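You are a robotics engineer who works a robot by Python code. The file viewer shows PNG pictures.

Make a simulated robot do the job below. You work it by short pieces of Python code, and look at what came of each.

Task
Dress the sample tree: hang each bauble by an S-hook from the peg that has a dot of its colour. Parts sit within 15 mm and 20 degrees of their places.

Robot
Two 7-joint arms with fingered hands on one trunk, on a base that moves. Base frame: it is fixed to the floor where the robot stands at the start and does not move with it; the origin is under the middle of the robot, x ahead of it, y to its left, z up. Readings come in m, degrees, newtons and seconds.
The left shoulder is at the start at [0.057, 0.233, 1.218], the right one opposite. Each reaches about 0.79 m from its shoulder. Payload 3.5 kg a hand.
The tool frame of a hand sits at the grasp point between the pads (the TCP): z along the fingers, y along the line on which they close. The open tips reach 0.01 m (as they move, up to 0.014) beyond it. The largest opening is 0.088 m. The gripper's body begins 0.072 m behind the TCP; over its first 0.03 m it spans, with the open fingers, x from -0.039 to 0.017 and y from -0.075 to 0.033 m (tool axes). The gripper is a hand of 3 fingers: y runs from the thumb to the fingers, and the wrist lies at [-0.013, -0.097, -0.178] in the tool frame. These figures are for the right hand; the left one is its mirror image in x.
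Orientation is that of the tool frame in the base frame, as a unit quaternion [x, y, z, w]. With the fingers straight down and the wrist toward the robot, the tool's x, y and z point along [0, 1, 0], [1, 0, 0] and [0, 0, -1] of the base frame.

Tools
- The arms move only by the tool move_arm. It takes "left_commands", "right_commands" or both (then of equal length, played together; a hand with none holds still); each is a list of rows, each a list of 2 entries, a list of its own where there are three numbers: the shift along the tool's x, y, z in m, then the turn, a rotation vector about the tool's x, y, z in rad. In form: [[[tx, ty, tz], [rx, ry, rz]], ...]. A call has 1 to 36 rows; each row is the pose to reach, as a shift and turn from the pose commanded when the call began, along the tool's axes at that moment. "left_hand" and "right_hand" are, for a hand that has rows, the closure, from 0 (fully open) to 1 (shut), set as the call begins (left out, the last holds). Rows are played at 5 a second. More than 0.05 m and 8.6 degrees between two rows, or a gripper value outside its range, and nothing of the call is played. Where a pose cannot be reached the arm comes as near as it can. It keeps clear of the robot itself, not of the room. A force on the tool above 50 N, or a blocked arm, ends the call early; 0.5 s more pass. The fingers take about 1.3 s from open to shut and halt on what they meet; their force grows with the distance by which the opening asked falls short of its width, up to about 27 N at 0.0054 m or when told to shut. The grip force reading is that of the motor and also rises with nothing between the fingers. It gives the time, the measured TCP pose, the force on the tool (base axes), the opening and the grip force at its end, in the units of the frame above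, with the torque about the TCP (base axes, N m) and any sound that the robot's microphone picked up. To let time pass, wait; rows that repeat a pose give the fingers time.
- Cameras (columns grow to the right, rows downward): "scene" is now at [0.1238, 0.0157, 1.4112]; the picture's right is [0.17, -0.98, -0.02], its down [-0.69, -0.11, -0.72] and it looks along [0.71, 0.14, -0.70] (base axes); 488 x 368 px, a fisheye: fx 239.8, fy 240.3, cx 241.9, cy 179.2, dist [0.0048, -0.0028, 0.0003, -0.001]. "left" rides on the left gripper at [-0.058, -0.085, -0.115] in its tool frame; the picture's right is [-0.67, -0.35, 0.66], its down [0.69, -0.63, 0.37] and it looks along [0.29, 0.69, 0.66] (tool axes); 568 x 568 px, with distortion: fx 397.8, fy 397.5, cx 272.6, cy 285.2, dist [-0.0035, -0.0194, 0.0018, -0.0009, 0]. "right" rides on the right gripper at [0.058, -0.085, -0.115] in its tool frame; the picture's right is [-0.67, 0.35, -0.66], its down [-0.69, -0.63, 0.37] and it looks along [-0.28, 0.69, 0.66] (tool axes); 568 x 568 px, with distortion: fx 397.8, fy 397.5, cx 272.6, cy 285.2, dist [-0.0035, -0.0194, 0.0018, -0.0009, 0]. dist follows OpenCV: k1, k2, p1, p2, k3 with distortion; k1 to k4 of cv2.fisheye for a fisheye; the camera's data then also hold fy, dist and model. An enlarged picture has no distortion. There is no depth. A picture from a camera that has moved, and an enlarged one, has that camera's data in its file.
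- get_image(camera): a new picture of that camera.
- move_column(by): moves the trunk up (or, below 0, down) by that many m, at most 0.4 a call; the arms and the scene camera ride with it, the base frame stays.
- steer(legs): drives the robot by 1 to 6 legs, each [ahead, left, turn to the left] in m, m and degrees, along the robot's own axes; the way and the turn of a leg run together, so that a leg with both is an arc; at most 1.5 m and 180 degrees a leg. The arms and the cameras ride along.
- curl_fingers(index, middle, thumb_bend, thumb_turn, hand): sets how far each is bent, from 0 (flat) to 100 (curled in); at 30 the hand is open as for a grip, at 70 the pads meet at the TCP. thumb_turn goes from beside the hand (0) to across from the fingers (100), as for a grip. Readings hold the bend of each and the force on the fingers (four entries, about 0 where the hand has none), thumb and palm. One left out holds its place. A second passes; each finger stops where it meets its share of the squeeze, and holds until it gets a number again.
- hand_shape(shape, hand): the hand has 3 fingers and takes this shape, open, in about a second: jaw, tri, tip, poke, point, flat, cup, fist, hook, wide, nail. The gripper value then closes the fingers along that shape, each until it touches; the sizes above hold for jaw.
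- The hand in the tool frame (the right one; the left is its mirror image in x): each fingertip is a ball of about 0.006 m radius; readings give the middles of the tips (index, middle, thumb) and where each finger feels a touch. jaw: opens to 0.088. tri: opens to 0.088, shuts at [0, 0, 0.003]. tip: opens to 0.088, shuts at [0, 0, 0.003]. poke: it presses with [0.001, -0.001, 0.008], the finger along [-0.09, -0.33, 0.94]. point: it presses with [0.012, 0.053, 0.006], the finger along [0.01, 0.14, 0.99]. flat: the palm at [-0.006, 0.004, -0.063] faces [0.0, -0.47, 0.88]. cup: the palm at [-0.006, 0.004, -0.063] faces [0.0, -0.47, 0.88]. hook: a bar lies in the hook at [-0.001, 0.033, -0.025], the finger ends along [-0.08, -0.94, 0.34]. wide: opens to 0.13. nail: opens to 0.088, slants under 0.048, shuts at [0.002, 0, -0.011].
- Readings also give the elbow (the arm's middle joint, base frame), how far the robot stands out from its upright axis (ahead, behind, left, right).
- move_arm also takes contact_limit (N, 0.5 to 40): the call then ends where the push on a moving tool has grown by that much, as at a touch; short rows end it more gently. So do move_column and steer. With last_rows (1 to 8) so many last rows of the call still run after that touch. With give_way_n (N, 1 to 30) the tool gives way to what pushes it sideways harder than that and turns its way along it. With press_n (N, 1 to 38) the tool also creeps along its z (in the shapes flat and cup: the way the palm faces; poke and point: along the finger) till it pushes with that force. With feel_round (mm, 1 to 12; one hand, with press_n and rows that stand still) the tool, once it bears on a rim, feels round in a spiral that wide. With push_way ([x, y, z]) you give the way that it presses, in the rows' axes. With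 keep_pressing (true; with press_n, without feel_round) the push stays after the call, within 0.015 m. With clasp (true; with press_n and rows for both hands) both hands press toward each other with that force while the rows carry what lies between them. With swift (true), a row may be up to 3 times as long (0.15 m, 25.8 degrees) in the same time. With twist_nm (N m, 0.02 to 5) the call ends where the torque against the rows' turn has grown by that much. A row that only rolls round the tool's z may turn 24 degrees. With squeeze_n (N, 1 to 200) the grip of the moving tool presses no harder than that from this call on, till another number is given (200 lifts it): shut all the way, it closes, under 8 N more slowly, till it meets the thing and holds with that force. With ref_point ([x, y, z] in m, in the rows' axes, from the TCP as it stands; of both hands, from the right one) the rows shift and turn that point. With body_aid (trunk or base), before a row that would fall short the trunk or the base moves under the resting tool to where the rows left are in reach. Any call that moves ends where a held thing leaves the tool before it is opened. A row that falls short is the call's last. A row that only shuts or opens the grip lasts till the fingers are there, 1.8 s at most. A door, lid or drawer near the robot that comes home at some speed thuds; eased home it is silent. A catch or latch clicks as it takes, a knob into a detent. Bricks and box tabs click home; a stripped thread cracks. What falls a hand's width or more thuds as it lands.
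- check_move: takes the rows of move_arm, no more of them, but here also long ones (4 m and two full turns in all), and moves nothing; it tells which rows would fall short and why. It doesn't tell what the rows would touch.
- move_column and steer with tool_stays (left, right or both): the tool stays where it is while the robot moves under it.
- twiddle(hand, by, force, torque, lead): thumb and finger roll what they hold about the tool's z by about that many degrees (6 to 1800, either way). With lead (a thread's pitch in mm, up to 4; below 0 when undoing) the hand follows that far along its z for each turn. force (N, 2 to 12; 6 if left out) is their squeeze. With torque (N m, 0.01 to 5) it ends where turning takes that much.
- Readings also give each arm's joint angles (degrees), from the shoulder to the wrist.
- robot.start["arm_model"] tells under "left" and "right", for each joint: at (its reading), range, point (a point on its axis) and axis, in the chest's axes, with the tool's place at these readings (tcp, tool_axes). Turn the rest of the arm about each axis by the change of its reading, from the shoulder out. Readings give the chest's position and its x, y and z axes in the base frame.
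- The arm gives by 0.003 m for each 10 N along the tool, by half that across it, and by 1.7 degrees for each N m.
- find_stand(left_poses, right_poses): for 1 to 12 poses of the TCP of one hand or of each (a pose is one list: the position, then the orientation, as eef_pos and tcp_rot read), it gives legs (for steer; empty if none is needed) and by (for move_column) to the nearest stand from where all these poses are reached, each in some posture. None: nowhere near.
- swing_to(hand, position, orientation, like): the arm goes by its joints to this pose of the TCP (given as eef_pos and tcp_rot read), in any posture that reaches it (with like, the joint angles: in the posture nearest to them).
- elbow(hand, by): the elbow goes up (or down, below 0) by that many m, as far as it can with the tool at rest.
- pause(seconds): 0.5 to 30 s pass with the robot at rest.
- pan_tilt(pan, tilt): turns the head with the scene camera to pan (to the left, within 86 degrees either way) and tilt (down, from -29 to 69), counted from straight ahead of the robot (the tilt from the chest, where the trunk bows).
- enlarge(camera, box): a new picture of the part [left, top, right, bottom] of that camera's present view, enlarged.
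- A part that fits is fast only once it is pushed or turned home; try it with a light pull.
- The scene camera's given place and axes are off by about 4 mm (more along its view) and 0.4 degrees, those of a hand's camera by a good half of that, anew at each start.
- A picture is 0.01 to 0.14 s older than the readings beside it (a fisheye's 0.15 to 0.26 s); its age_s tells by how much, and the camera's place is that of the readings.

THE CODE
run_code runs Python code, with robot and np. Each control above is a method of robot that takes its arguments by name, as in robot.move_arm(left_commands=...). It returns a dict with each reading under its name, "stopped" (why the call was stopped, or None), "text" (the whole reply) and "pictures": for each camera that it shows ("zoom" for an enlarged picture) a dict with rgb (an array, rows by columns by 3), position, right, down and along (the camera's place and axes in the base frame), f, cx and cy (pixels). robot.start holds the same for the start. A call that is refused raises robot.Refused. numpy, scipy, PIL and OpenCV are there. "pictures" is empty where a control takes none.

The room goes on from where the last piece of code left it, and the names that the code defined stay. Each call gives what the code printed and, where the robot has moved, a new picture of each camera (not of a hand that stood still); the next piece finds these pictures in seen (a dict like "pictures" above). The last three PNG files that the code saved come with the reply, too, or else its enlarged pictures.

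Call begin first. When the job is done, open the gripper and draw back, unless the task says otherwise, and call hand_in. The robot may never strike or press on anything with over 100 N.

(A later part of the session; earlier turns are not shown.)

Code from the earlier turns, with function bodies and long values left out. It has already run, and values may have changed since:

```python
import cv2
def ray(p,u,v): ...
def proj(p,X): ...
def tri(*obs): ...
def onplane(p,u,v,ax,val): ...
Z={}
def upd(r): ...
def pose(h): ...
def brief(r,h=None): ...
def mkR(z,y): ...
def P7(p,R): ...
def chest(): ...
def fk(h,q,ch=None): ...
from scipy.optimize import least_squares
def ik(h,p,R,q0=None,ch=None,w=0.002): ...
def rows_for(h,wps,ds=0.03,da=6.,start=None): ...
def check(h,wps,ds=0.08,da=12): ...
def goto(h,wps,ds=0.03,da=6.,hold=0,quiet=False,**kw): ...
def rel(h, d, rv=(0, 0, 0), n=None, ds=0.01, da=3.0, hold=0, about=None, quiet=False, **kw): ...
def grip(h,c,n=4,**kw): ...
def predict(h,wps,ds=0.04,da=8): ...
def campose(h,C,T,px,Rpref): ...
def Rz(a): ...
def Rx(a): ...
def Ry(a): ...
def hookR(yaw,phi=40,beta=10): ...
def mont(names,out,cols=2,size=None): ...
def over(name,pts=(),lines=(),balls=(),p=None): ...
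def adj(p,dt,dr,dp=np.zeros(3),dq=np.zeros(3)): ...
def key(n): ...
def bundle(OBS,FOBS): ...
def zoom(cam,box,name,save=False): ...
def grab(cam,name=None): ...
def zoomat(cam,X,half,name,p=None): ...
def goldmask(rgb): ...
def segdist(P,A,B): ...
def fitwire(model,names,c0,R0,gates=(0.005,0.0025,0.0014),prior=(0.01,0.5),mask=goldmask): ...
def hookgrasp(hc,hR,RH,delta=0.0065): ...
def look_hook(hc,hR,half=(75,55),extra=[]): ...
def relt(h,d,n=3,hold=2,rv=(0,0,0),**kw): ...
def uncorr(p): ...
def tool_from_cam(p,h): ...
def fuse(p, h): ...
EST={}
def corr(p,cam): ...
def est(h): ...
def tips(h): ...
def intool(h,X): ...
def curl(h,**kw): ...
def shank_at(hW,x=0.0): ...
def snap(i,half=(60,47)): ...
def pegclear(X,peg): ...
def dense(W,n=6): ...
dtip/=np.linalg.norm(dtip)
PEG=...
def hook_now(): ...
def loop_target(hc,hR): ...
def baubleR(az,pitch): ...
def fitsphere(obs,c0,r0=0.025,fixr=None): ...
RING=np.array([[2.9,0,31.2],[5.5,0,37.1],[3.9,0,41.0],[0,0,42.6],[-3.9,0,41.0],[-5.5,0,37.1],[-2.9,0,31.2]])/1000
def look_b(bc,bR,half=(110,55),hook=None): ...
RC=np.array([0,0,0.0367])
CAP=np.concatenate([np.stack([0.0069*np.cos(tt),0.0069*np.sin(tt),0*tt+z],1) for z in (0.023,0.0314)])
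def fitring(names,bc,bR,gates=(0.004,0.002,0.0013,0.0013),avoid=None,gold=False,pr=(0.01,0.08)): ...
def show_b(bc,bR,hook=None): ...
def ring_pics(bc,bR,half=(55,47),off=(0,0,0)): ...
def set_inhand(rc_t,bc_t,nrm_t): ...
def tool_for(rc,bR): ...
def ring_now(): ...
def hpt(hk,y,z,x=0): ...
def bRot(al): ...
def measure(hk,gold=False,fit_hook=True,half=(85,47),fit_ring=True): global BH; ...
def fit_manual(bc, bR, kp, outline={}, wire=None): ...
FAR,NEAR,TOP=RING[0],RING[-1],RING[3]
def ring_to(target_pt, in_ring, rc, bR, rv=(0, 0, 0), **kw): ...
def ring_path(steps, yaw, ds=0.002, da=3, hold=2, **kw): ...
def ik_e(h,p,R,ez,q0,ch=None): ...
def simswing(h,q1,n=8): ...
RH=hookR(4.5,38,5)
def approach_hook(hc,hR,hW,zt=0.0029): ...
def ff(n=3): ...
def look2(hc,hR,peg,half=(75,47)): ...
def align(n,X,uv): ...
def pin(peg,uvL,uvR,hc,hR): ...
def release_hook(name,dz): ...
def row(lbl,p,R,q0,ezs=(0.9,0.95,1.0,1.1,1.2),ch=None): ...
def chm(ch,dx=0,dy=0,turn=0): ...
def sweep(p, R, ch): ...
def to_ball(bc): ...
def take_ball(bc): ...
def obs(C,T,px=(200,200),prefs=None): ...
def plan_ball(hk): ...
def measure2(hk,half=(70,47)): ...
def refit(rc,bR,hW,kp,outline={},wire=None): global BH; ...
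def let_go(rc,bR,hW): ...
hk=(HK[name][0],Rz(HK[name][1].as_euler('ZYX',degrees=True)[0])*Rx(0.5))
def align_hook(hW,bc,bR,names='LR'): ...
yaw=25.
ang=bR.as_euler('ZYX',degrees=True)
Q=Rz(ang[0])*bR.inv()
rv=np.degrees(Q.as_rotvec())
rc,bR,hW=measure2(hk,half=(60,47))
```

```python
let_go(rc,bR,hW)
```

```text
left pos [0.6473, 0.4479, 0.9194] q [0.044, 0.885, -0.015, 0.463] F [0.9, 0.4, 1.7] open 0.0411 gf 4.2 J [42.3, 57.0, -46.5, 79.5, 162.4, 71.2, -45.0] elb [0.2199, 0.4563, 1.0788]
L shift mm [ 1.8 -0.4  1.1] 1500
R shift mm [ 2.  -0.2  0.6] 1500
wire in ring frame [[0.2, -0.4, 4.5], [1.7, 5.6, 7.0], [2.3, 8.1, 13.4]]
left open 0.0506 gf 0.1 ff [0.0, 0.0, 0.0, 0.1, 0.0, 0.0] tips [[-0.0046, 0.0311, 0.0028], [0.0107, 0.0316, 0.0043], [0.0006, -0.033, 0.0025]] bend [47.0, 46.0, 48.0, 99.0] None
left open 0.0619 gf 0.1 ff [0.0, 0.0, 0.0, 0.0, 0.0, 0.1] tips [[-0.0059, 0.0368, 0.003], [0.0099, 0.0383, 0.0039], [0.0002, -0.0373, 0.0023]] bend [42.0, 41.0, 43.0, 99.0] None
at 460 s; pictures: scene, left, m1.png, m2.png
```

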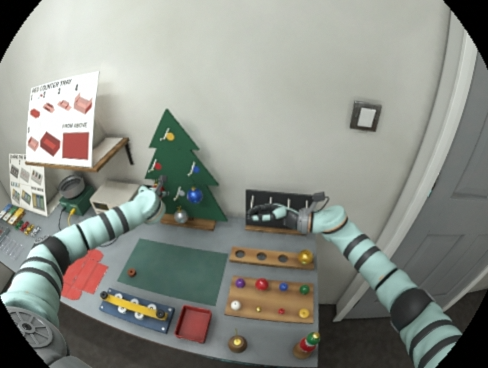

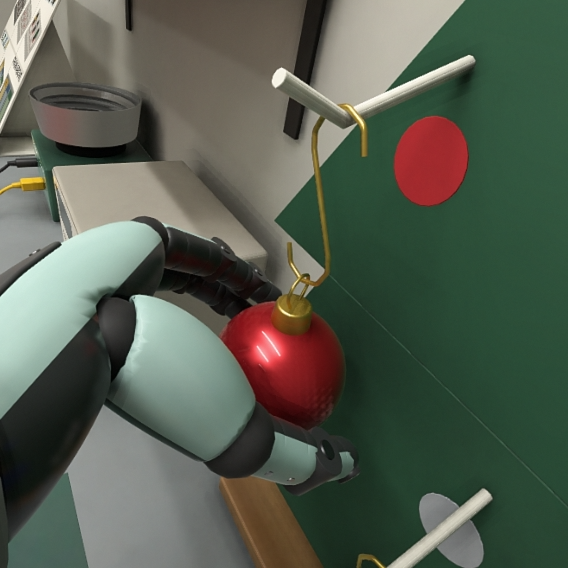

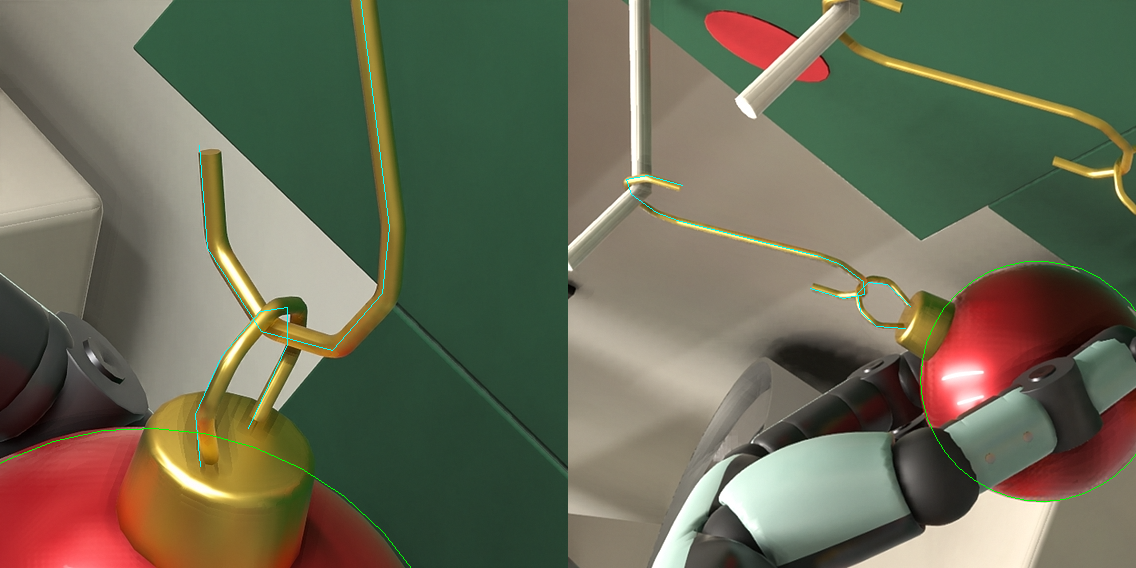

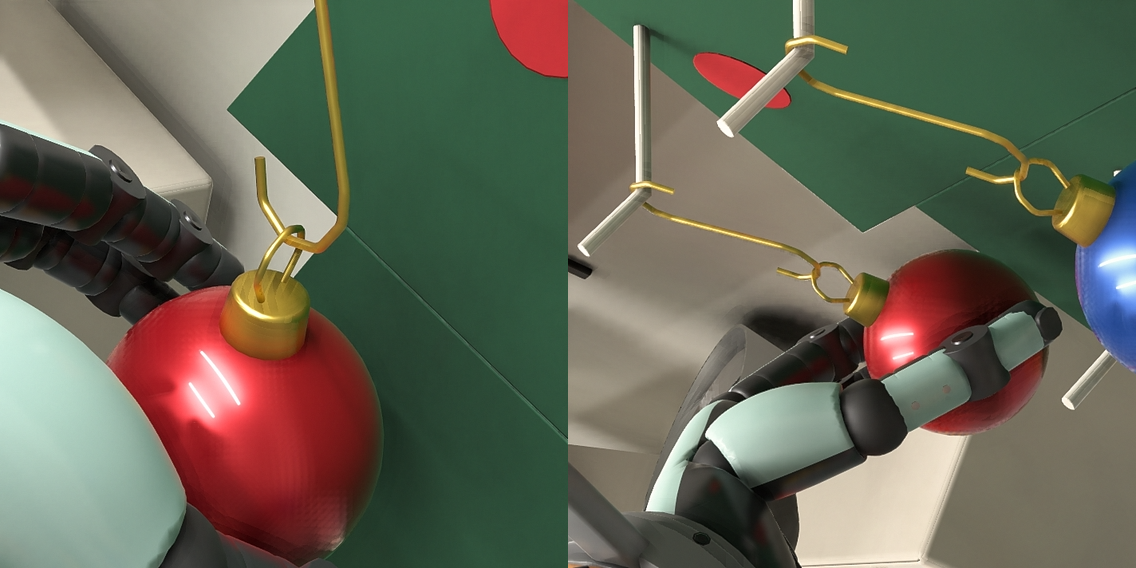

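```python
p0,R0=pose('left');w=[(p0-R0.apply([0,0,0.075]),R0)];t=check('left',w,ds=0.01);print(t);assert t.startswith('every')
relt('left',[0,0,-0.075],n=12,hold=1)
h4=np.array([0.6964,-0.0508,0.8622])
obs([0.54,-0.33,1.18],h4+[0,0,0.1],px=(200,220))
grip('left',0.85,n=4)
wps=[(np.array([0.53,0.38,0.98]),baubleR(-20,15)),(np.array([0.56,0.2,1.07]),RH)]
t=check('left',wps,ds=0.03,da=8);print(t);predict('left',wps,ds=0.05,da=12)
```

```text
every row is in reach
left fingertips at the last pose, as now bent (base frame): [[0.595, 0.49, 0.965], [0.588, 0.492, 0.952], [0.584, 0.416, 0.96]]
left pos [0.5861, 0.4539, 0.9617] q [0.044, 0.885, -0.015, 0.463] F [0.5, 0.4, -0.6] open 0.0619 gf 0.1 J [35.5, 69.9, -43.5, 100.0, 163.6, 81.1, -45.6] elb [0.1693, 0.5026, 1.1108]
roll 0
right pos [0.5558, -0.2338, 1.0615] q [0.622, 0.479, 0.229, -0.576] F [-0.6, 0.7, 0.4] open 0.0076 gf 0.3 J [50.4, 64.2, -37.0, 76.9, -71.6, 70.6, -158.7] elb [0.2316, -0.4699, 1.1316]
 err mm [-0.367  -2.0304 -0.5873] deg 0.44
left open 0.0146 gf 0.0 ff [0.0, 0.0, 0.0, 0.0, 0.0, 0.0] tips [[-0.0045, 0.0117, 0.0026], [0.0096, 0.0116, 0.0028], [0.0001, -0.0132, 0.0015]] bend [65.0, 65.0, 63.0, 100.0] None
every row is in reach
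left fingertips at the last pose, as now bent (base frame): [[0.568, 0.21, 1.069], [0.567, 0.203, 1.055], [0.553, 0.19, 1.073]]
[ 29.  71. -41. 107. 157.  77. -37.] e0.00 elb [0.152 0.508 1.108] wr [0.391 0.362 1.042]
[ 23.  72. -39. 112. 149.  73. -28.] e0.00 elb [0.131 0.513 1.102] wr [0.36  0.355 1.029]
[ 17.  71. -37. 116. 139.  69. -20.] e0.00 elb [0.112 0.515 1.093] wr [0.332 0.349 1.014]
[ 19.  68. -37. 119. 140.  69. -18.] e0.00 elb [0.121 0.507 1.08 ] wr [0.336 0.324 1.025]
[ 21.  64. -36. 120. 139.  70. -16.] e0.00 elb [0.134 0.496 1.064] wr [0.34  0.298 1.034]
[ 24.  59. -36. 121. 139.  70. -14.] e0.00 elb [0.148 0.481 1.047] wr [0.345 0.272 1.043]
[ 26.  54. -36. 121. 137.  70. -12.] e0.00 elb [0.164 0.461 1.03 ] wr [0.351 0.244 1.05 ]
[ 29.  48. -37. 120. 136.  70. -10.] e0.00 elb [0.181 0.437 1.014] wr [0.358 0.215 1.057]
at 469 s; pictures: scene, right, left
```

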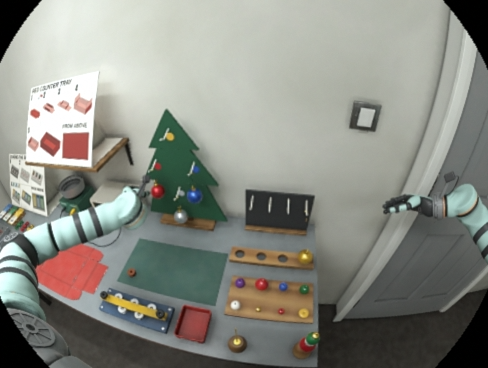

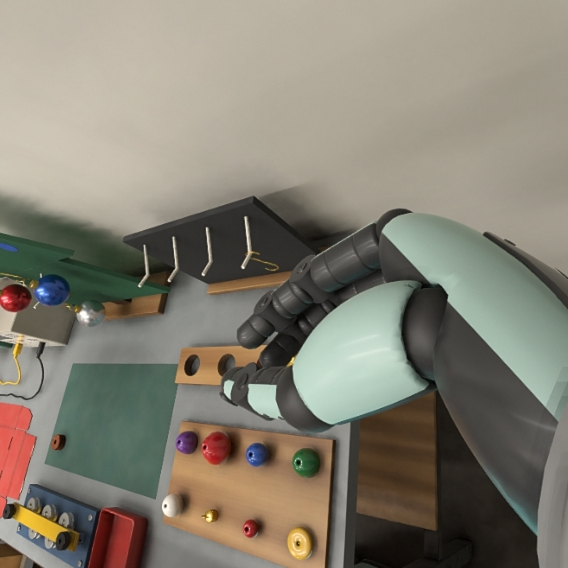

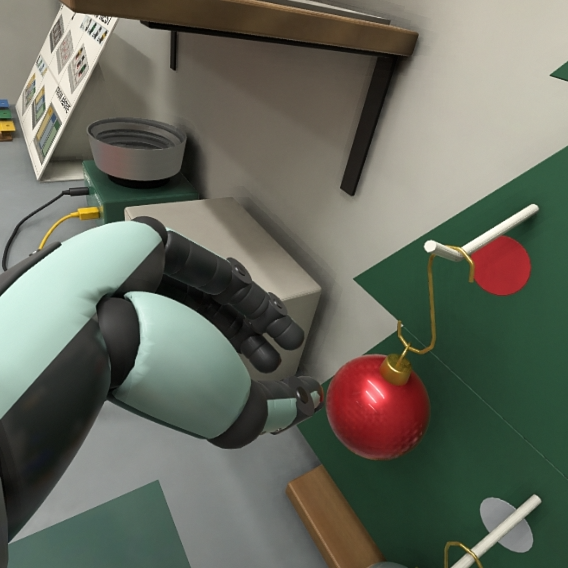

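```python
goto('left',wps,ds=0.016,da=4)
r=upd(robot.elbow(hand='left',by=0.12));brief(r,'left')
r=upd(robot.move_column(by=-0.10,contact_limit=10));brief(r)
if r['left_elbow'][2]<1.05: r=upd(robot.elbow(hand='left',by=max(0.01,1.07-r['left_elbow'][2])));brief(r,'left')
tg=hookgrasp(h4,Rz(4.5),RH)
wps=[(np.array([0.615,0.03,0.945]),RH),(tg-RH.apply([0,0,0.05])+[0,0,0.04],RH),(tg-RH.apply([0,0,0.03])+[0,0,0.008],RH)]
t=check('left',wps+[(tg,RH)],ds=0.03);print(t);predict('left',wps+[(tg,RH)],ds=0.05)
```

```text
left pos [0.5577, 0.1998, 1.0687] q [0.054, 0.626, -0.359, 0.69] F [-0.7, -0.4, 0.4] open 0.0148 gf 0.0 J [28.9, 48.5, -37.2, 120.9, 135.5, 70.3, -9.6] elb [0.1827, 0.4421, 1.016]
 err mm [-2.3 -0.2 -1.3] deg 0.53
left pos [0.5575, 0.2002, 1.0688] q [0.054, 0.623, -0.358, 0.693] F [-0.8, -0.3, 0.1] open 0.0148 gf 0.0 J [56.3, 64.8, -73.3, 122.1, 131.1, 85.9, 14.1] elb [0.2376, 0.465, 1.138]
left pos [0.5584, 0.2003, 0.9697] q [0.055, 0.624, -0.36, 0.692] F [-0.4, -0.5, -0.7] open 0.0148 gf 0.1 J [36.9, 58.8, -43.1, 129.9, 131.2, 80.9, -5.1] elb [0.2149, 0.4689, 0.9453]
right pos [0.5556, -0.2348, 0.9611] q [0.622, 0.479, 0.229, -0.576] F [-0.4, 0.3, 0.6] open 0.0076 gf 0.1 J [47.6, 70.2, -28.3, 88.1, -72.3, 68.0, -152.9] elb [0.2335, -0.4922, 1.0211]
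left pos [0.5586, 0.2005, 0.9675] q [0.055, 0.624, -0.36, 0.692] F [-0.2, 0.7, 0.0] open 0.0148 gf 0.2 J [70.5, 71.4, -84.1, 131.0, 127.2, 96.5, 15.3] elb [0.2759, 0.4704, 1.0607]
every row is in reach
left fingertips at the last pose, as now bent (base frame): [[0.704, -0.036, 0.868], [0.703, -0.043, 0.855], [0.689, -0.056, 0.873]]
[ 72.  62. -84. 125. 127. 101.  11.] e0.00 elb [0.31  0.439 1.042] wr [0.371 0.174 0.948]
[ 74.  53. -84. 119. 127. 104.   7.] e0.00 elb [0.336 0.402 1.026] wr [0.385 0.131 0.943]
[ 76.  44. -83. 112. 127. 106.   5.] e0.00 elb [0.356 0.362 1.014] wr [0.399 0.088 0.937]
[ 78.  36. -83. 104. 128. 106.   4.] e0.00 elb [0.369 0.319 1.004] wr [0.413 0.045 0.932]
[ 77.  29. -84.  94. 129. 101.   8.] e0.00 elb [0.371 0.289 0.989] wr [0.432 0.02  0.907]
[ 77.  23. -84.  82. 130.  95.  13.] e0.00 elb [0.369 0.255 0.974] wr [ 0.451 -0.005  0.883]
[ 75.  17. -84.  71. 130.  89.  19.] e0.00 elb [0.363 0.231 0.96 ] wr [ 0.467 -0.015  0.855]
[ 77.  12. -83.  60. 133.  81.  23.] e0.00 elb [0.361 0.202 0.961] wr [ 0.492 -0.031  0.854]
at 483 s; pictures: scene, right, left
```

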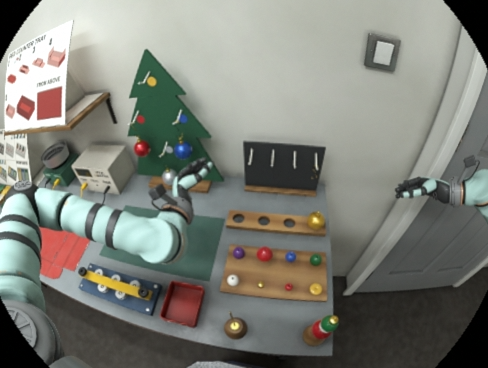

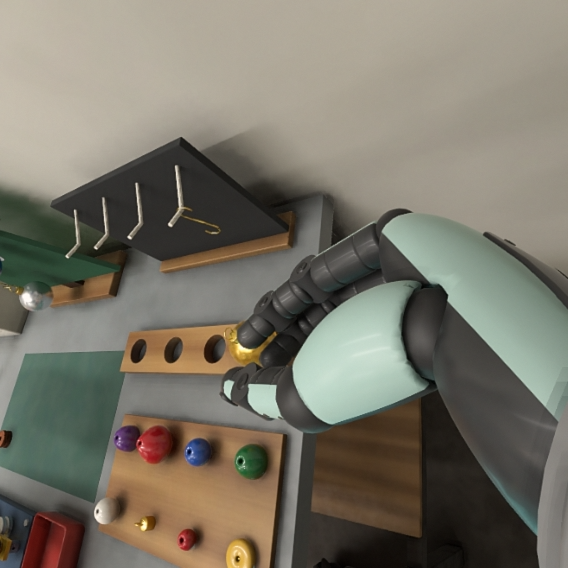

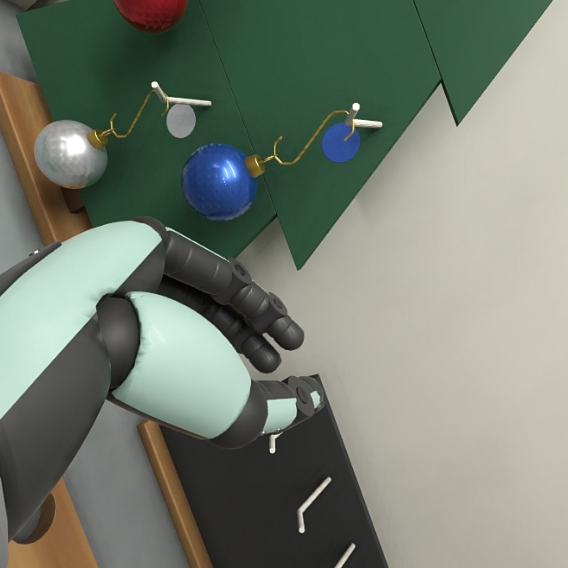

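```python
goto('left',wps,ds=0.012,hold=2)
curl('left',index=64,middle=64,thumb_bend=64)
hc,hR,hW=look_hook(h4,Rz(4.5))
assert np.linalg.norm(hc-h4)<0.005
hc,hR,hW=approach_hook(hc,hR,hW,zt=0.003)
curl('left',index=69,middle=69,thumb_bend=69);snap(1)
mont(['Lref','L1','Rref','R1'],'m2')
```

```text
left pos [0.6709, -0.03, 0.8697] q [0.051, 0.625, -0.355, 0.693] F [-1.2, 0.9, -0.2] open 0.0148 gf 0.1 J [75.5, 17.8, -84.2, 72.2, 129.9, 89.8, 17.9] elb [0.3628, 0.235, 0.9623]
 err mm [1.9153 0.2681 1.1096] deg 0.34
{'index': 64, 'middle': 64, 'thumb_bend': 64} open 0.0108 gf 0.0 ff [0.1, 0.1, 0.0, 0.0, 0.0, 0.0] tips [[-4.5, 11.7, 2.6], [9.6, 11.6, 2.8], [0.1, -13.2, 1.5]] bend [65.0, 65.0, 63.0, 100.0]
fit c [ 0.6952 -0.0501  0.863 ] zyx [ 3.6  1.2 -3.1] rms mm 0.54 [500, 500]
shank in tool mm [-0.3786  2.718  27.7153] [28.9749  0.2332 31.1449] tips [  2.0164 -10.0675  37.7115] [26.5799 13.0187 21.1487]
left pos [0.6846, -0.0386, 0.865] q [0.052, 0.625, -0.356, 0.693] F [0.2, -0.6, 0.5] open 0.0108 gf 0.0 J [75.6, 14.6, -83.1, 65.5, 131.0, 85.3, 20.3] elb [0.3626, 0.2179, 0.9606]
fit c [ 0.6955 -0.0501  0.862 ] zyx [ 4.6 -0.2 -0. ] rms mm 0.45 [500, 500]
shank in tool mm [-7.9358 -0.5608 12.7215] [21.5432 -1.2532 15.8954] tips [ -4.6902 -13.0878  22.8046] [18.2976 11.2738  5.8123]
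expected [ 6.8    -0.8    12.8761] seen [ 6.8037 -0.7472 13.576 ]
left pos [0.6943, -0.0448, 0.867] q [0.052, 0.625, -0.356, 0.693] F [-0.2, 0.2, -0.7] open 0.0108 gf 0.0 J [76.2, 12.8, -82.3, 61.8, 131.9, 82.7, 21.3] elb [0.3613, 0.2065, 0.9624]
{'index': 67, 'middle': 67, 'thumb_bend': 67} open 0.0045 gf 0.0 ff [0.0, 0.1, 0.0, 0.0, 0.1, 0.0] tips [[-4.8, 9.5, 3.2], [9.6, 8.4, 2.7], [-0.6, -9.7, 3.0]] bend [68.0, 67.0, 67.0, 100.0]
fit c [ 0.6952 -0.0505  0.8624] zyx [ 4.9  0.2 -0.6] rms mm 0.46 [500, 500]
shank in tool mm [-8.5488 -0.7531  1.8171] [20.9088 -1.7546  5.1059] tips [ -5.4818 -13.2412  12.0039] [17.8418 10.7334 -5.0809]
seen [ 6.18   -1.0438  2.7715] [ 1.     -0.034   0.1116]
{'index': 69, 'middle': 69, 'thumb_bend': 69} open 0.0007 gf 0.0 ff [0.0, 0.0, 0.0, 0.0, 0.1, 0.0] tips [[-4.9, 6.2, 3.1], [9.7, 8.0, 3.1], [-1.4, -7.5, 3.0]] bend [70.0, 69.0, 69.0, 100.0]
at 495 s; pictures: scene, left, m1.png, m2.png
```

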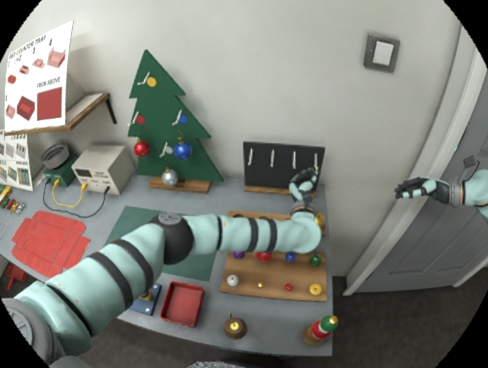

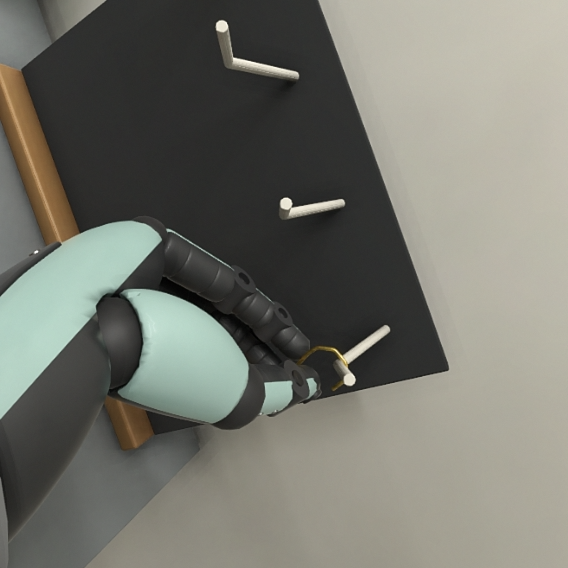

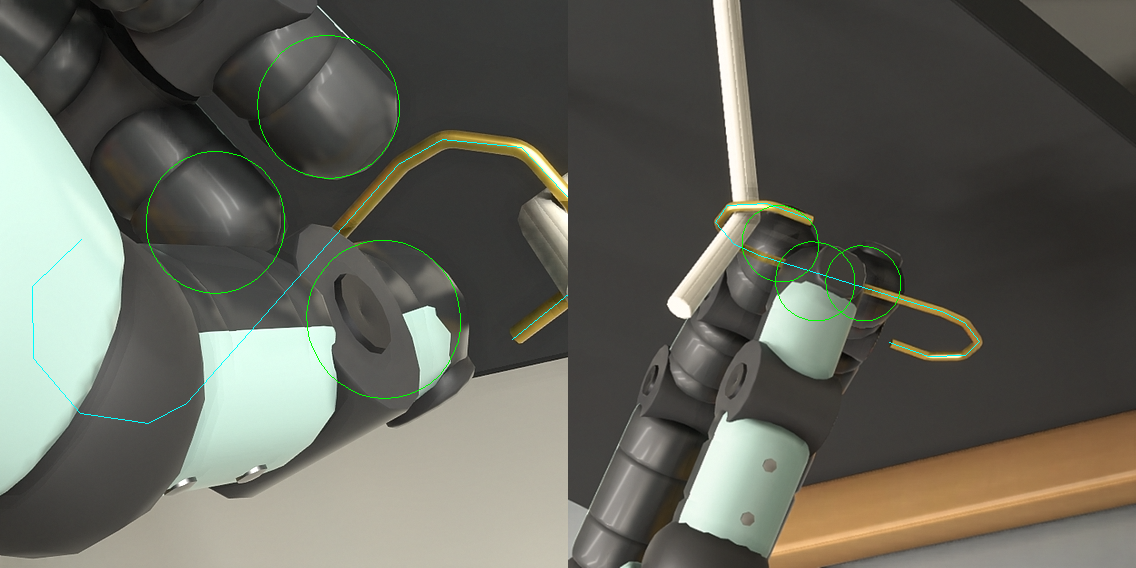

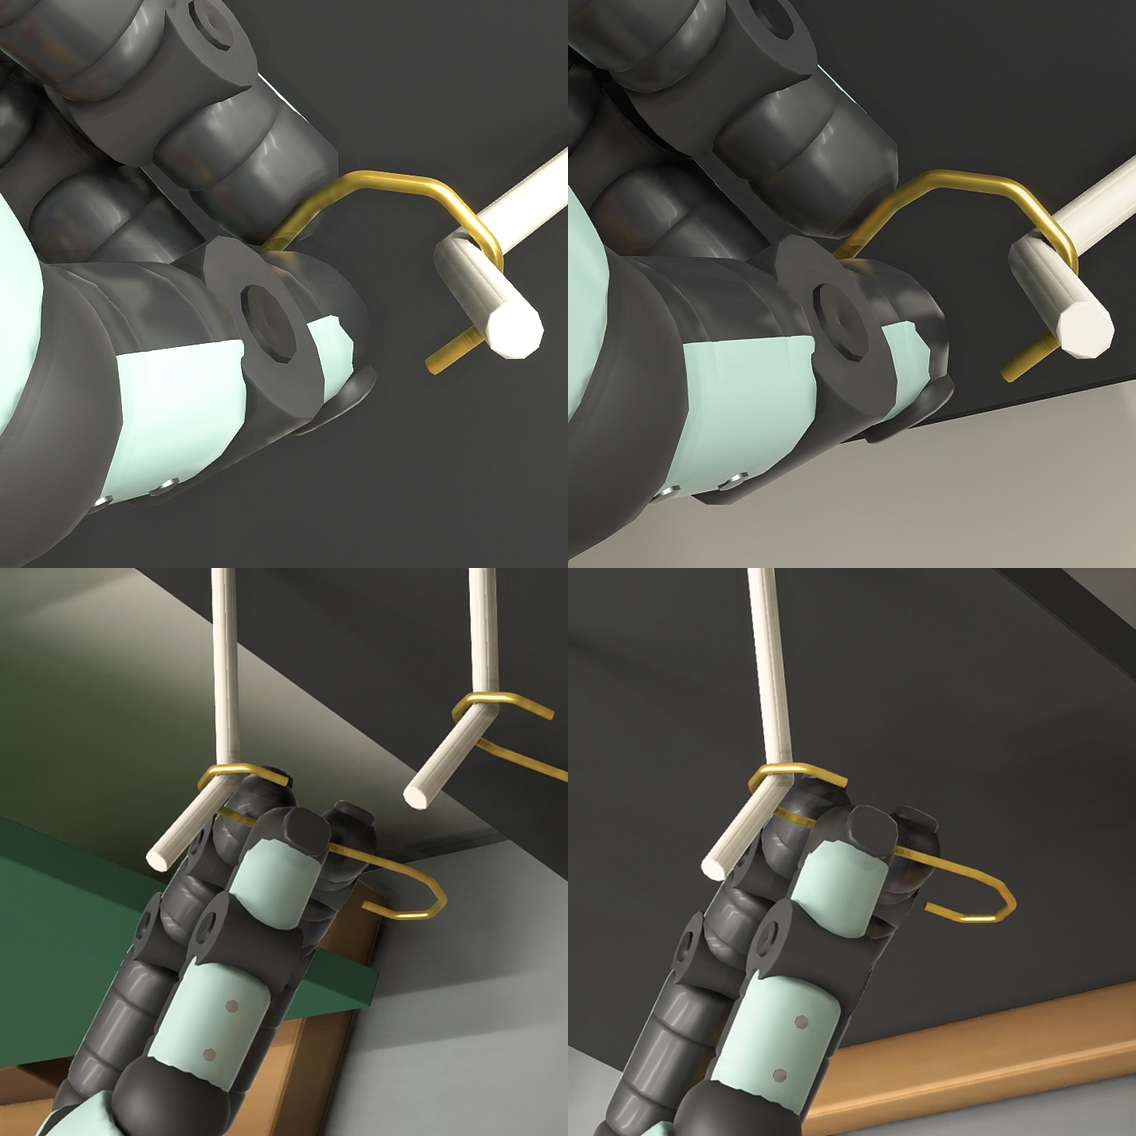

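```python
relt('left',[0,0,0.0005],n=1)
curl('left',index=70,middle=70);F=ff(2);snap(0)
if F[4]<0.22:
    curl('left',thumb_bend=70);F=ff(4)
snap(1)
mont(['L0','L1','R0','R1'],'m2')
```

```text
left pos [0.6941, -0.0448, 0.867] q [0.052, 0.625, -0.356, 0.693] F [0.5, -0.8, -0.6] open 0.0007 gf 0.2 J [76.2, 12.9, -82.3, 61.9, 131.9, 82.7, 21.2] elb [0.3613, 0.2065, 0.9624]
{'index': 70, 'middle': 70} open 0.0 gf 0.0 ff [0.0, 0.0, 0.0, 0.0, 0.0, 0.1] tips [[-5.8, 5.8, 2.3], [9.9, 6.0, 3.0], [-1.4, -7.5, 3.0]] bend [70.0, 70.0, 69.0, 100.0]
mean finger forces [0.05 0.05 0.05 0.05 0.   0.  ]
{'thumb_bend': 70} open 0.0 gf 0.1 ff [0.2, 0.1, 0.0, 0.1, 0.2, 0.1] tips [[-5.8, 5.8, 2.3], [9.9, 6.0, 3.0], [-1.7, -7.2, 3.3]] bend [70.0, 70.0, 70.0, 100.0]
mean finger forces [0.22 0.1  0.02 0.02 0.25 0.02]
at 501 s; pictures: scene, m2.png
```

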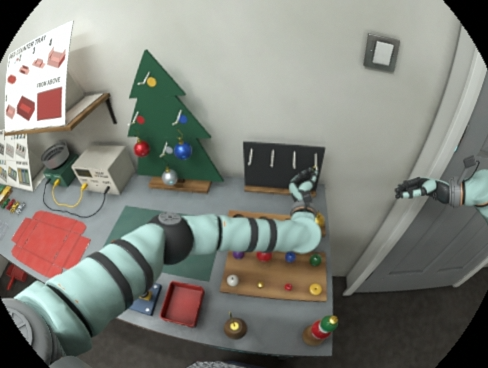

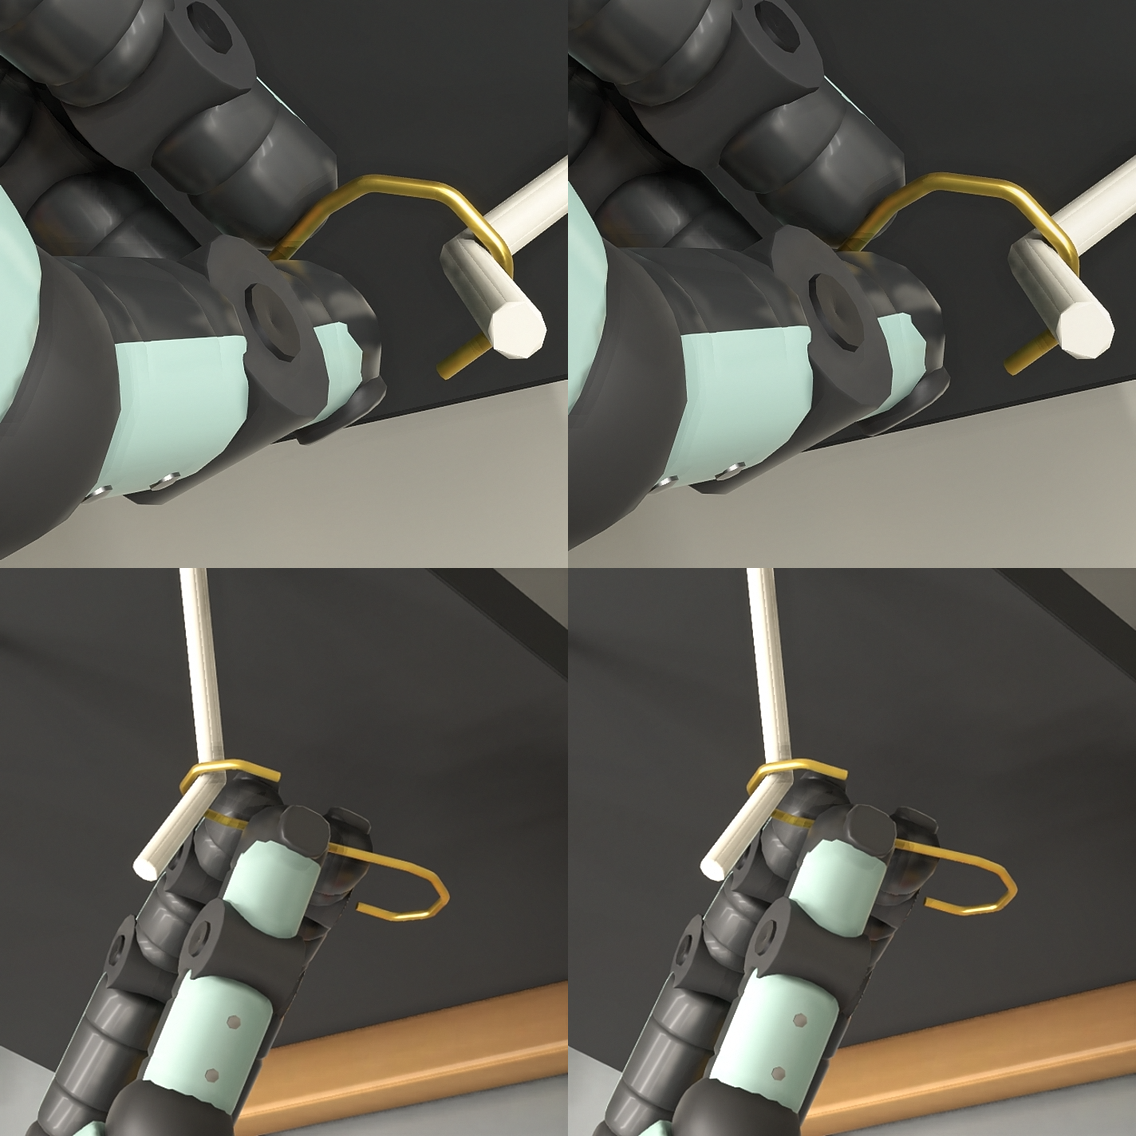

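```python
snap(0)
rel('left',[-0.001,0,0.0033],n=3,hold=2);snap(1)
r=upd(robot.pause(seconds=10));print(r['left_finger forces']);snap(2)
mont(['L0','L1','L2','R0','R1','R2'],'m1',cols=3)
name='gold';K=PEG[name][1];p0,R0=pose('left')
for yw in (0,6):
    R1=Rz(yw)*R0;p1=K+[0,0,-0.015]+dtip*0.045
    w=[(p0+dtip*0.034,R0),(p0+[-0.07,0.01,0.055],R0),(np.array([0.585,0.17,1.0]),R1),(p1+[-0.03,0,0.005],R1),(p1,R1),(p1-dtip*0.045,R1)]
    print(check('left',w,ds=0.04));predict('left',w,ds=0.08)
```

```text
left pos [0.6924, -0.0436, 0.8707] q [0.052, 0.625, -0.356, 0.693] F [-0.6, 0.3, -0.1] open 0.0 gf 0.5 J [76.3, 13.3, -82.0, 62.8, 132.0, 83.1, 20.6] elb [0.3639, 0.2114, 0.9637]
[0.2, 0.1, 0.0, 0.1, 0.3, 0.1]
every row is in reach
left fingertips at the last pose, as now bent (base frame): [[0.653, 0.383, 1.11], [0.652, 0.377, 1.097], [0.645, 0.372, 1.111]]
[ 76.  17. -83.  73. 130.  92.  15.] e0.00 elb [0.366 0.223 0.965] wr [ 0.459 -0.032  0.87 ]
[ 78.  24. -83.  91. 127. 106.   4.] e0.00 elb [0.374 0.255 0.985] wr [ 0.421 -0.019  0.913]
[ 77.  37. -82. 106. 127. 107.   3.] e0.00 elb [0.368 0.325 1.006] wr [0.408 0.049 0.937]
[ 76.  52. -81. 118. 130. 104.   5.] e0.00 elb [0.344 0.391 1.032] wr [0.396 0.117 0.962]
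[ 75.  66. -80. 127. 135.  96.  10.] e0.00 elb [0.304 0.449 1.066] wr [0.383 0.185 0.987]
[ 75.  79. -77. 131. 143.  86.  16.] e0.00 elb [0.263 0.484 1.103] wr [0.381 0.236 1.02 ]
[ 76.  91. -75. 132. 151.  73.  23.] e0.00 elb [0.216 0.508 1.139] wr [0.378 0.287 1.052]
[ 77. 102. -74. 130. 158.  58.  30.] e0.00 elb [0.168 0.518 1.169] wr [0.376 0.338 1.085]
[103. 110. -99. 126. 162.  43.  36.] e0.03 elb [0.128 0.519 1.191] wr [0.374 0.389 1.118]
[103. 105. -99. 120. 161.  43.  38.] e0.00 elb [0.157 0.515 1.19 ] wr [0.404 0.389 1.113]
[100.  97. -99. 110. 158.  41.  43.] e0.00 elb [0.196 0.506 1.183] wr [0.445 0.393 1.097]
every row is in reach
left fingertips at the last pose, as now bent (base frame): [[0.652, 0.384, 1.11], [0.652, 0.377, 1.097], [0.646, 0.372, 1.111]]
[ 76.  17. -83.  73. 130.  92.  15.] e0.00 elb [0.366 0.223 0.965] wr [ 0.459 -0.032  0.87 ]
[ 78.  24. -83.  91. 127. 106.   4.] e0.00 elb [0.374 0.255 0.985] wr [ 0.421 -0.019  0.913]
[ 78.  36. -83. 106. 126. 111.   1.] e0.00 elb [0.369 0.319 1.005] wr [0.408 0.042 0.937]
[ 77.  49. -81. 117. 127. 112.   1.] e0.00 elb [0.351 0.379 1.029] wr [0.395 0.103 0.962]
[ 75.  62. -79. 126. 131. 109.   3.] e0.00 elb [0.317 0.434 1.058] wr [0.383 0.164 0.987]
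[ 76.  75. -76. 131. 140.  98.   9.] e0.00 elb [0.279 0.473 1.093] wr [0.38  0.215 1.02 ]
[ 76.  87. -74. 133. 149.  85.  15.] e0.00 elb [0.232 0.501 1.129] wr [0.378 0.266 1.052]
[ 77.  98. -72. 132. 158.  71.  22.] e0.00 elb [0.183 0.516 1.162] wr [0.376 0.317 1.085]
[ 122.  108. -118.  128.  162.   55.   31.] e0.03 elb [0.14  0.516 1.196] wr [0.373 0.368 1.118]
[ 120.  102. -118.  121.  161.   54.   35.] e0.00 elb [0.169 0.508 1.203] wr [0.403 0.368 1.113]
[ 116.   94. -117.  112.  158.   52.   42.] e0.00 elb [0.208 0.494 1.204] wr [0.445 0.372 1.097]
at 512 s; pictures: scene, left, m1.png
```

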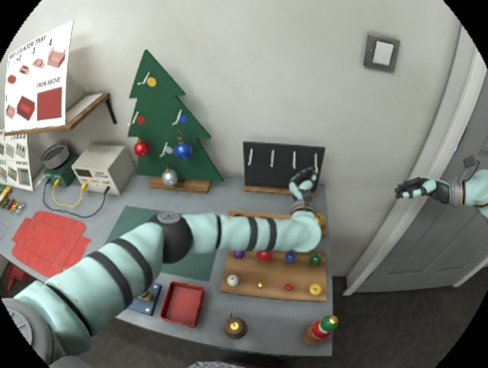

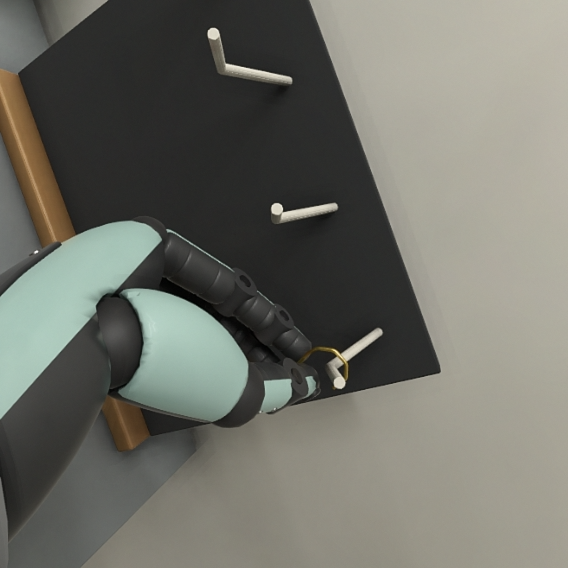

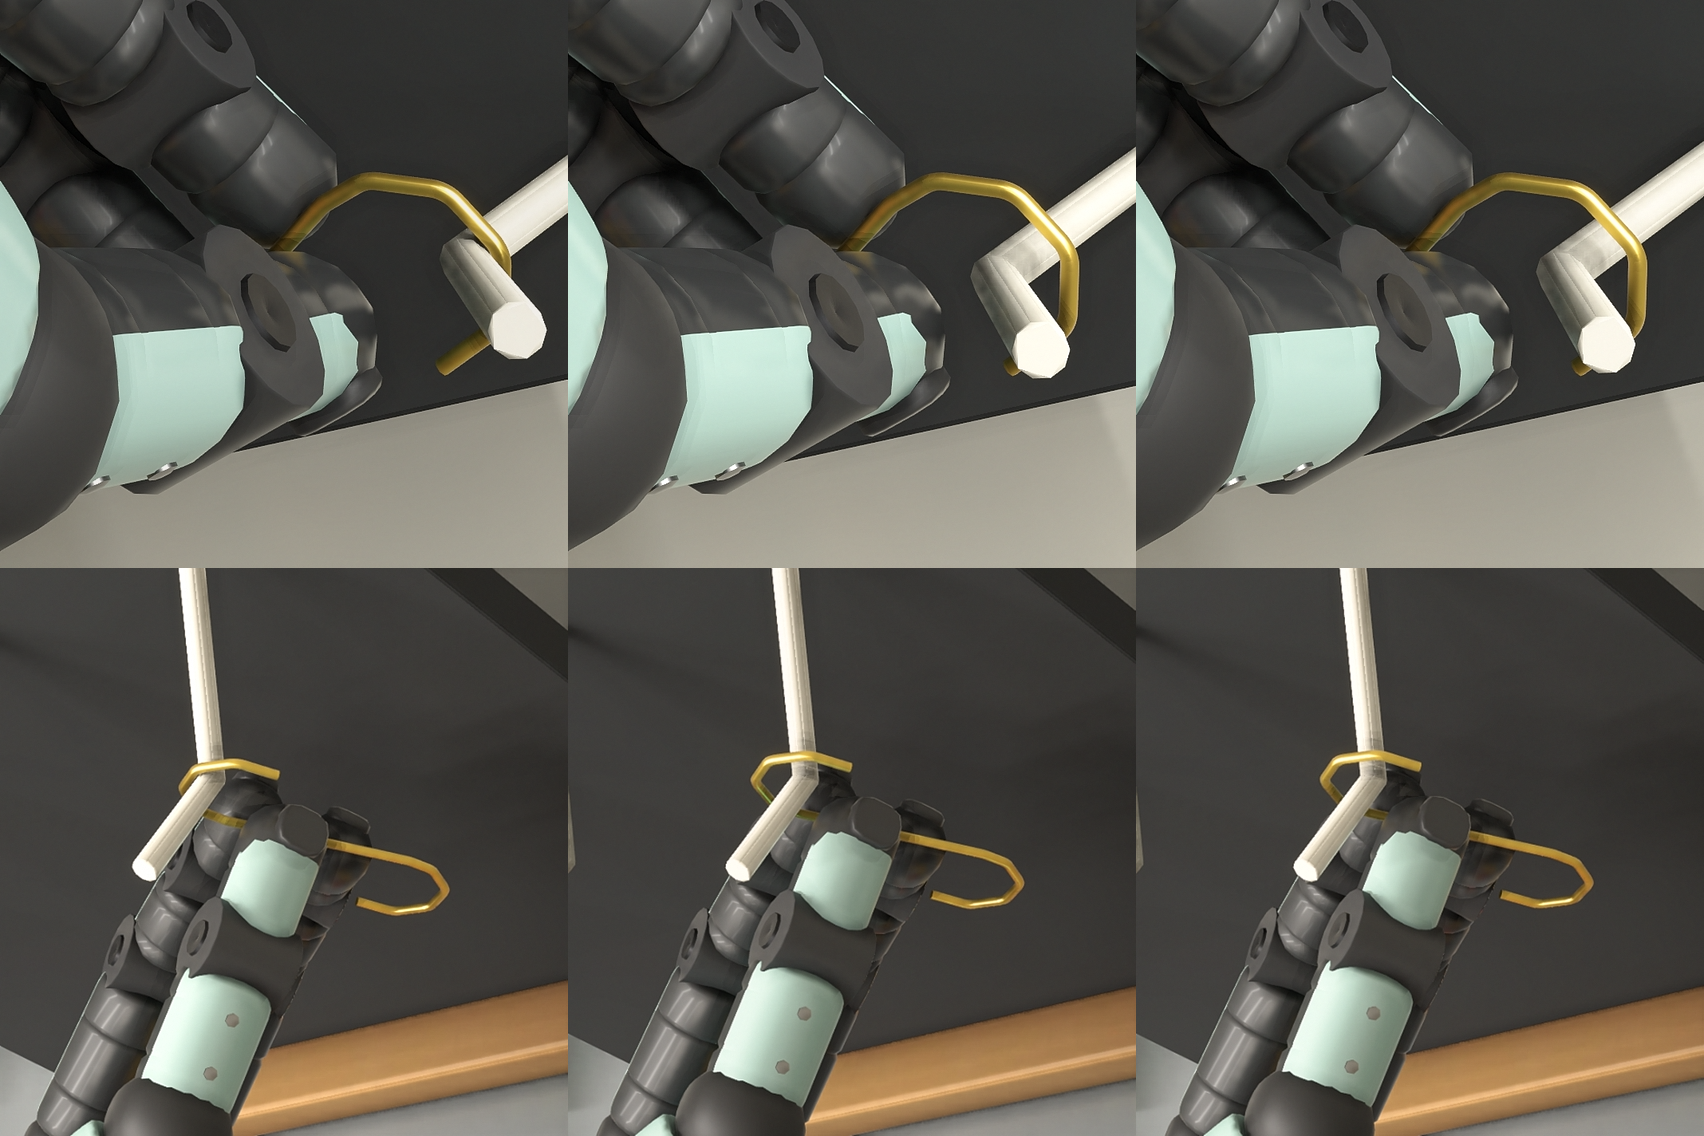

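```python
r=rel('left',dtip*0.034,n=12,hold=1);print(r['left_finger forces'])
hc,hR,hW=look_hook(hc+dtip*0.034+[-0.001,0,0.0033],hR,half=(70,47))
HT=(intool('left',hc),EST['left'][1].inv()*hR)
p0,R0=pose('left');R1=Rz(3)*R0
r=goto('left',[(p0+[-0.04,0.01,0.04],R0),(np.array([0.58,0.24,0.99]),R1)],ds=0.014);print(r['left_finger forces'])
r=upd(robot.move_column(by=0.10,contact_limit=10));brief(r);print(r['left_finger forces'])
pre=K+[0,0,-0.0195]+dtip*0.045;p1=pre-R1.apply(HT[0])
w=[(p1+[-0.03,0,0.005],R1),(p1,R1)]
print(check('left',w+[(p1-dtip*0.045,R1)],ds=0.03));predict('left',w+[(p1-dtip*0.045,R1)],ds=0.06)
```

```text
left pos [0.6608, -0.0476, 0.8819] q [0.052, 0.625, -0.356, 0.693] F [-0.4, -0.2, -0.1] open 0.0 gf 0.6 J [76.6, 16.4, -83.5, 73.9, 129.8, 93.2, 14.4] elb [0.3649, 0.2238, 0.9679]
[0.2, 0.1, 0.1, 0.0, 0.1, 0.1]
fit c [ 0.6639 -0.0531  0.8785] zyx [11.4 -2.3 -0.2] rms mm 0.46 [500, 500]
shank in tool mm [-8.3932 -0.5342  2.2645] [20.7707  0.5437  7.5438] tips [ -5.3629 -11.9218  13.678 ] [17.7405 11.9313 -3.8698]
left pos [0.5802, 0.2417, 0.9905] q [0.031, 0.626, -0.339, 0.702] F [0.2, -0.2, -0.9] open 0.0 gf 0.3 J [71.2, 77.5, -80.7, 129.2, 134.8, 89.9, 18.9] elb [0.2598, 0.4871, 1.085]
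 err mm [0.2 1.7 0.5] deg 0.55
[0.1, 0.1, 0.1, 0.0, 0.1, 0.0]
left pos [0.5801, 0.2415, 1.0884] q [0.032, 0.626, -0.339, 0.701] F [0.0, 0.3, 0.3] open 0.0 gf 0.3 J [40.9, 62.7, -48.7, 119.3, 139.2, 75.2, 4.0] elb [0.2062, 0.4777, 1.0934]
right pos [0.5548, -0.2338, 1.062] q [0.622, 0.478, 0.229, -0.576] F [0.5, 0.1, -0.1] open 0.0076 gf 0.0 J [49.1, 62.7, -33.8, 76.7, -75.0, 72.5, -158.1] elb [0.2294, -0.4685, 1.1252]
[0.1, 0.0, 0.0, 0.0, 0.1, 0.1]
every row is in reach
left fingertips at the last pose, as now bent (base frame): [[0.648, 0.388, 1.114], [0.648, 0.381, 1.101], [0.641, 0.376, 1.115]]
[ 38.  71. -45. 119. 144.  67.  10.] e0.00 elb [0.179 0.5   1.121] wr [0.375 0.291 1.09 ]
[ 35.  79. -42. 118. 148.  59.  18.] e0.00 elb [0.153 0.518 1.152] wr [0.372 0.338 1.104]
[ 31.  86. -39. 116. 150.  50.  27.] e0.00 elb [0.129 0.529 1.182] wr [0.369 0.384 1.118]
[ 36.  81. -41. 109. 152.  46.  24.] e0.00 elb [0.151 0.521 1.164] wr [0.399 0.384 1.113]
[ 41.  73. -43.  98. 152.  41.  23.] e0.00 elb [0.181 0.504 1.139] wr [0.441 0.387 1.097]
at 527 s; pictures: scene, right, left, m1.png
```

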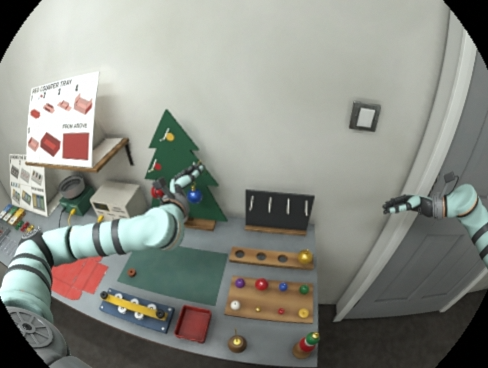

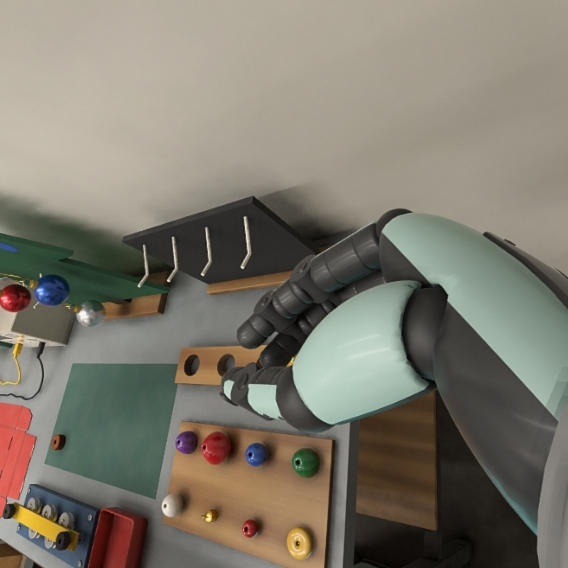

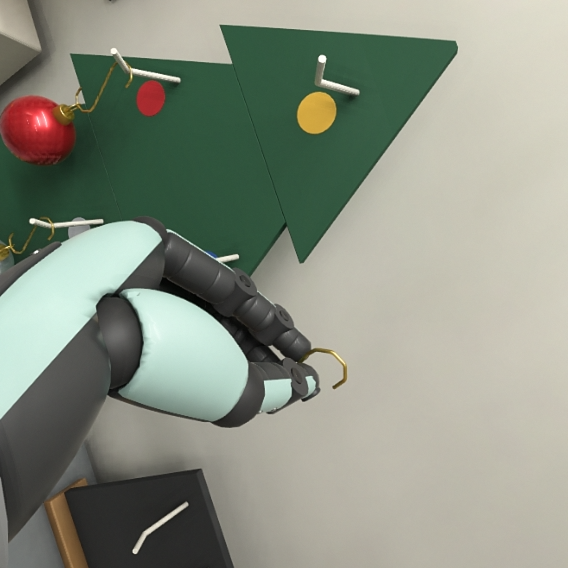

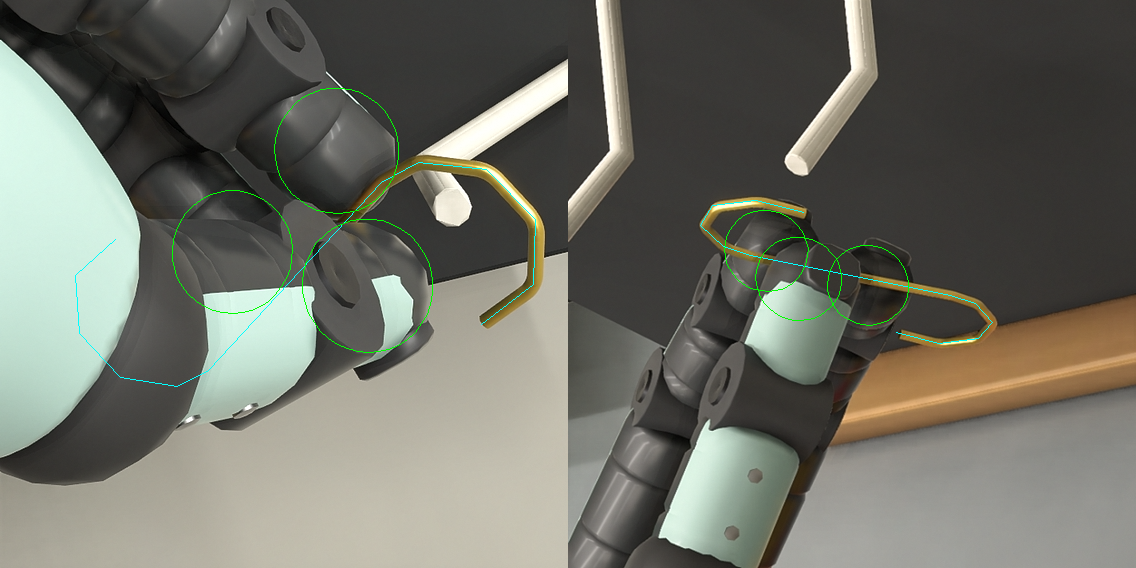

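```python
print(check('left',w))
goto('left',w,ds=0.014,hold=2)
obs([0.50,-0.02,1.2],PEG['gold'][0],px=(200,200))
hc,hR,hW=look2(*hook_now(),PEG[name])
```

```text
every row is in reach
left fingertips at the last pose, as now bent (base frame): [[0.606, 0.384, 1.131], [0.606, 0.378, 1.117], [0.6, 0.373, 1.132]]
left pos [0.6024, 0.3791, 1.128] q [0.038, 0.626, -0.337, 0.702] F [0.0, -0.7, 0.5] open 0.0 gf 0.2 J [34.7, 81.1, -39.3, 109.7, 152.9, 46.7, 22.6] elb [0.1506, 0.5227, 1.1639]
 err mm [ 1.0845 -0.4639  1.7502] deg 0.28
roll 0
right pos [0.5123, 0.1138, 1.1215] q [0.406, 0.612, 0.3, -0.608] F [-0.7, 0.2, -0.1] open 0.0076 gf 0.0 J [62.3, 24.6, -40.7, 80.1, -81.7, 46.4, -151.0] elb [0.3208, -0.2917, 1.0737]
 err mm [ 0.5595  0.6211 -1.4316] deg 0.10
fit c [0.6083 0.3758 1.1243] zyx [ 13.5 -19.7   0.1] rms mm 0.66 [500, 500]
shank in tool mm [-8.5461 -0.0524  2.6393] [18.5167  5.5259 13.412 ] tips [ -5.1135 -12.2909  13.0106] [15.084  17.7644  3.0407]
peg px [[[419.0, 208.0], [402.0, 181.0], [563.0, 93.0]], [[326.0, 149.0], [431.0, 99.0], [487.0, -113.0]]]
at 535 s; pictures: scene, right, left, m1.png
```

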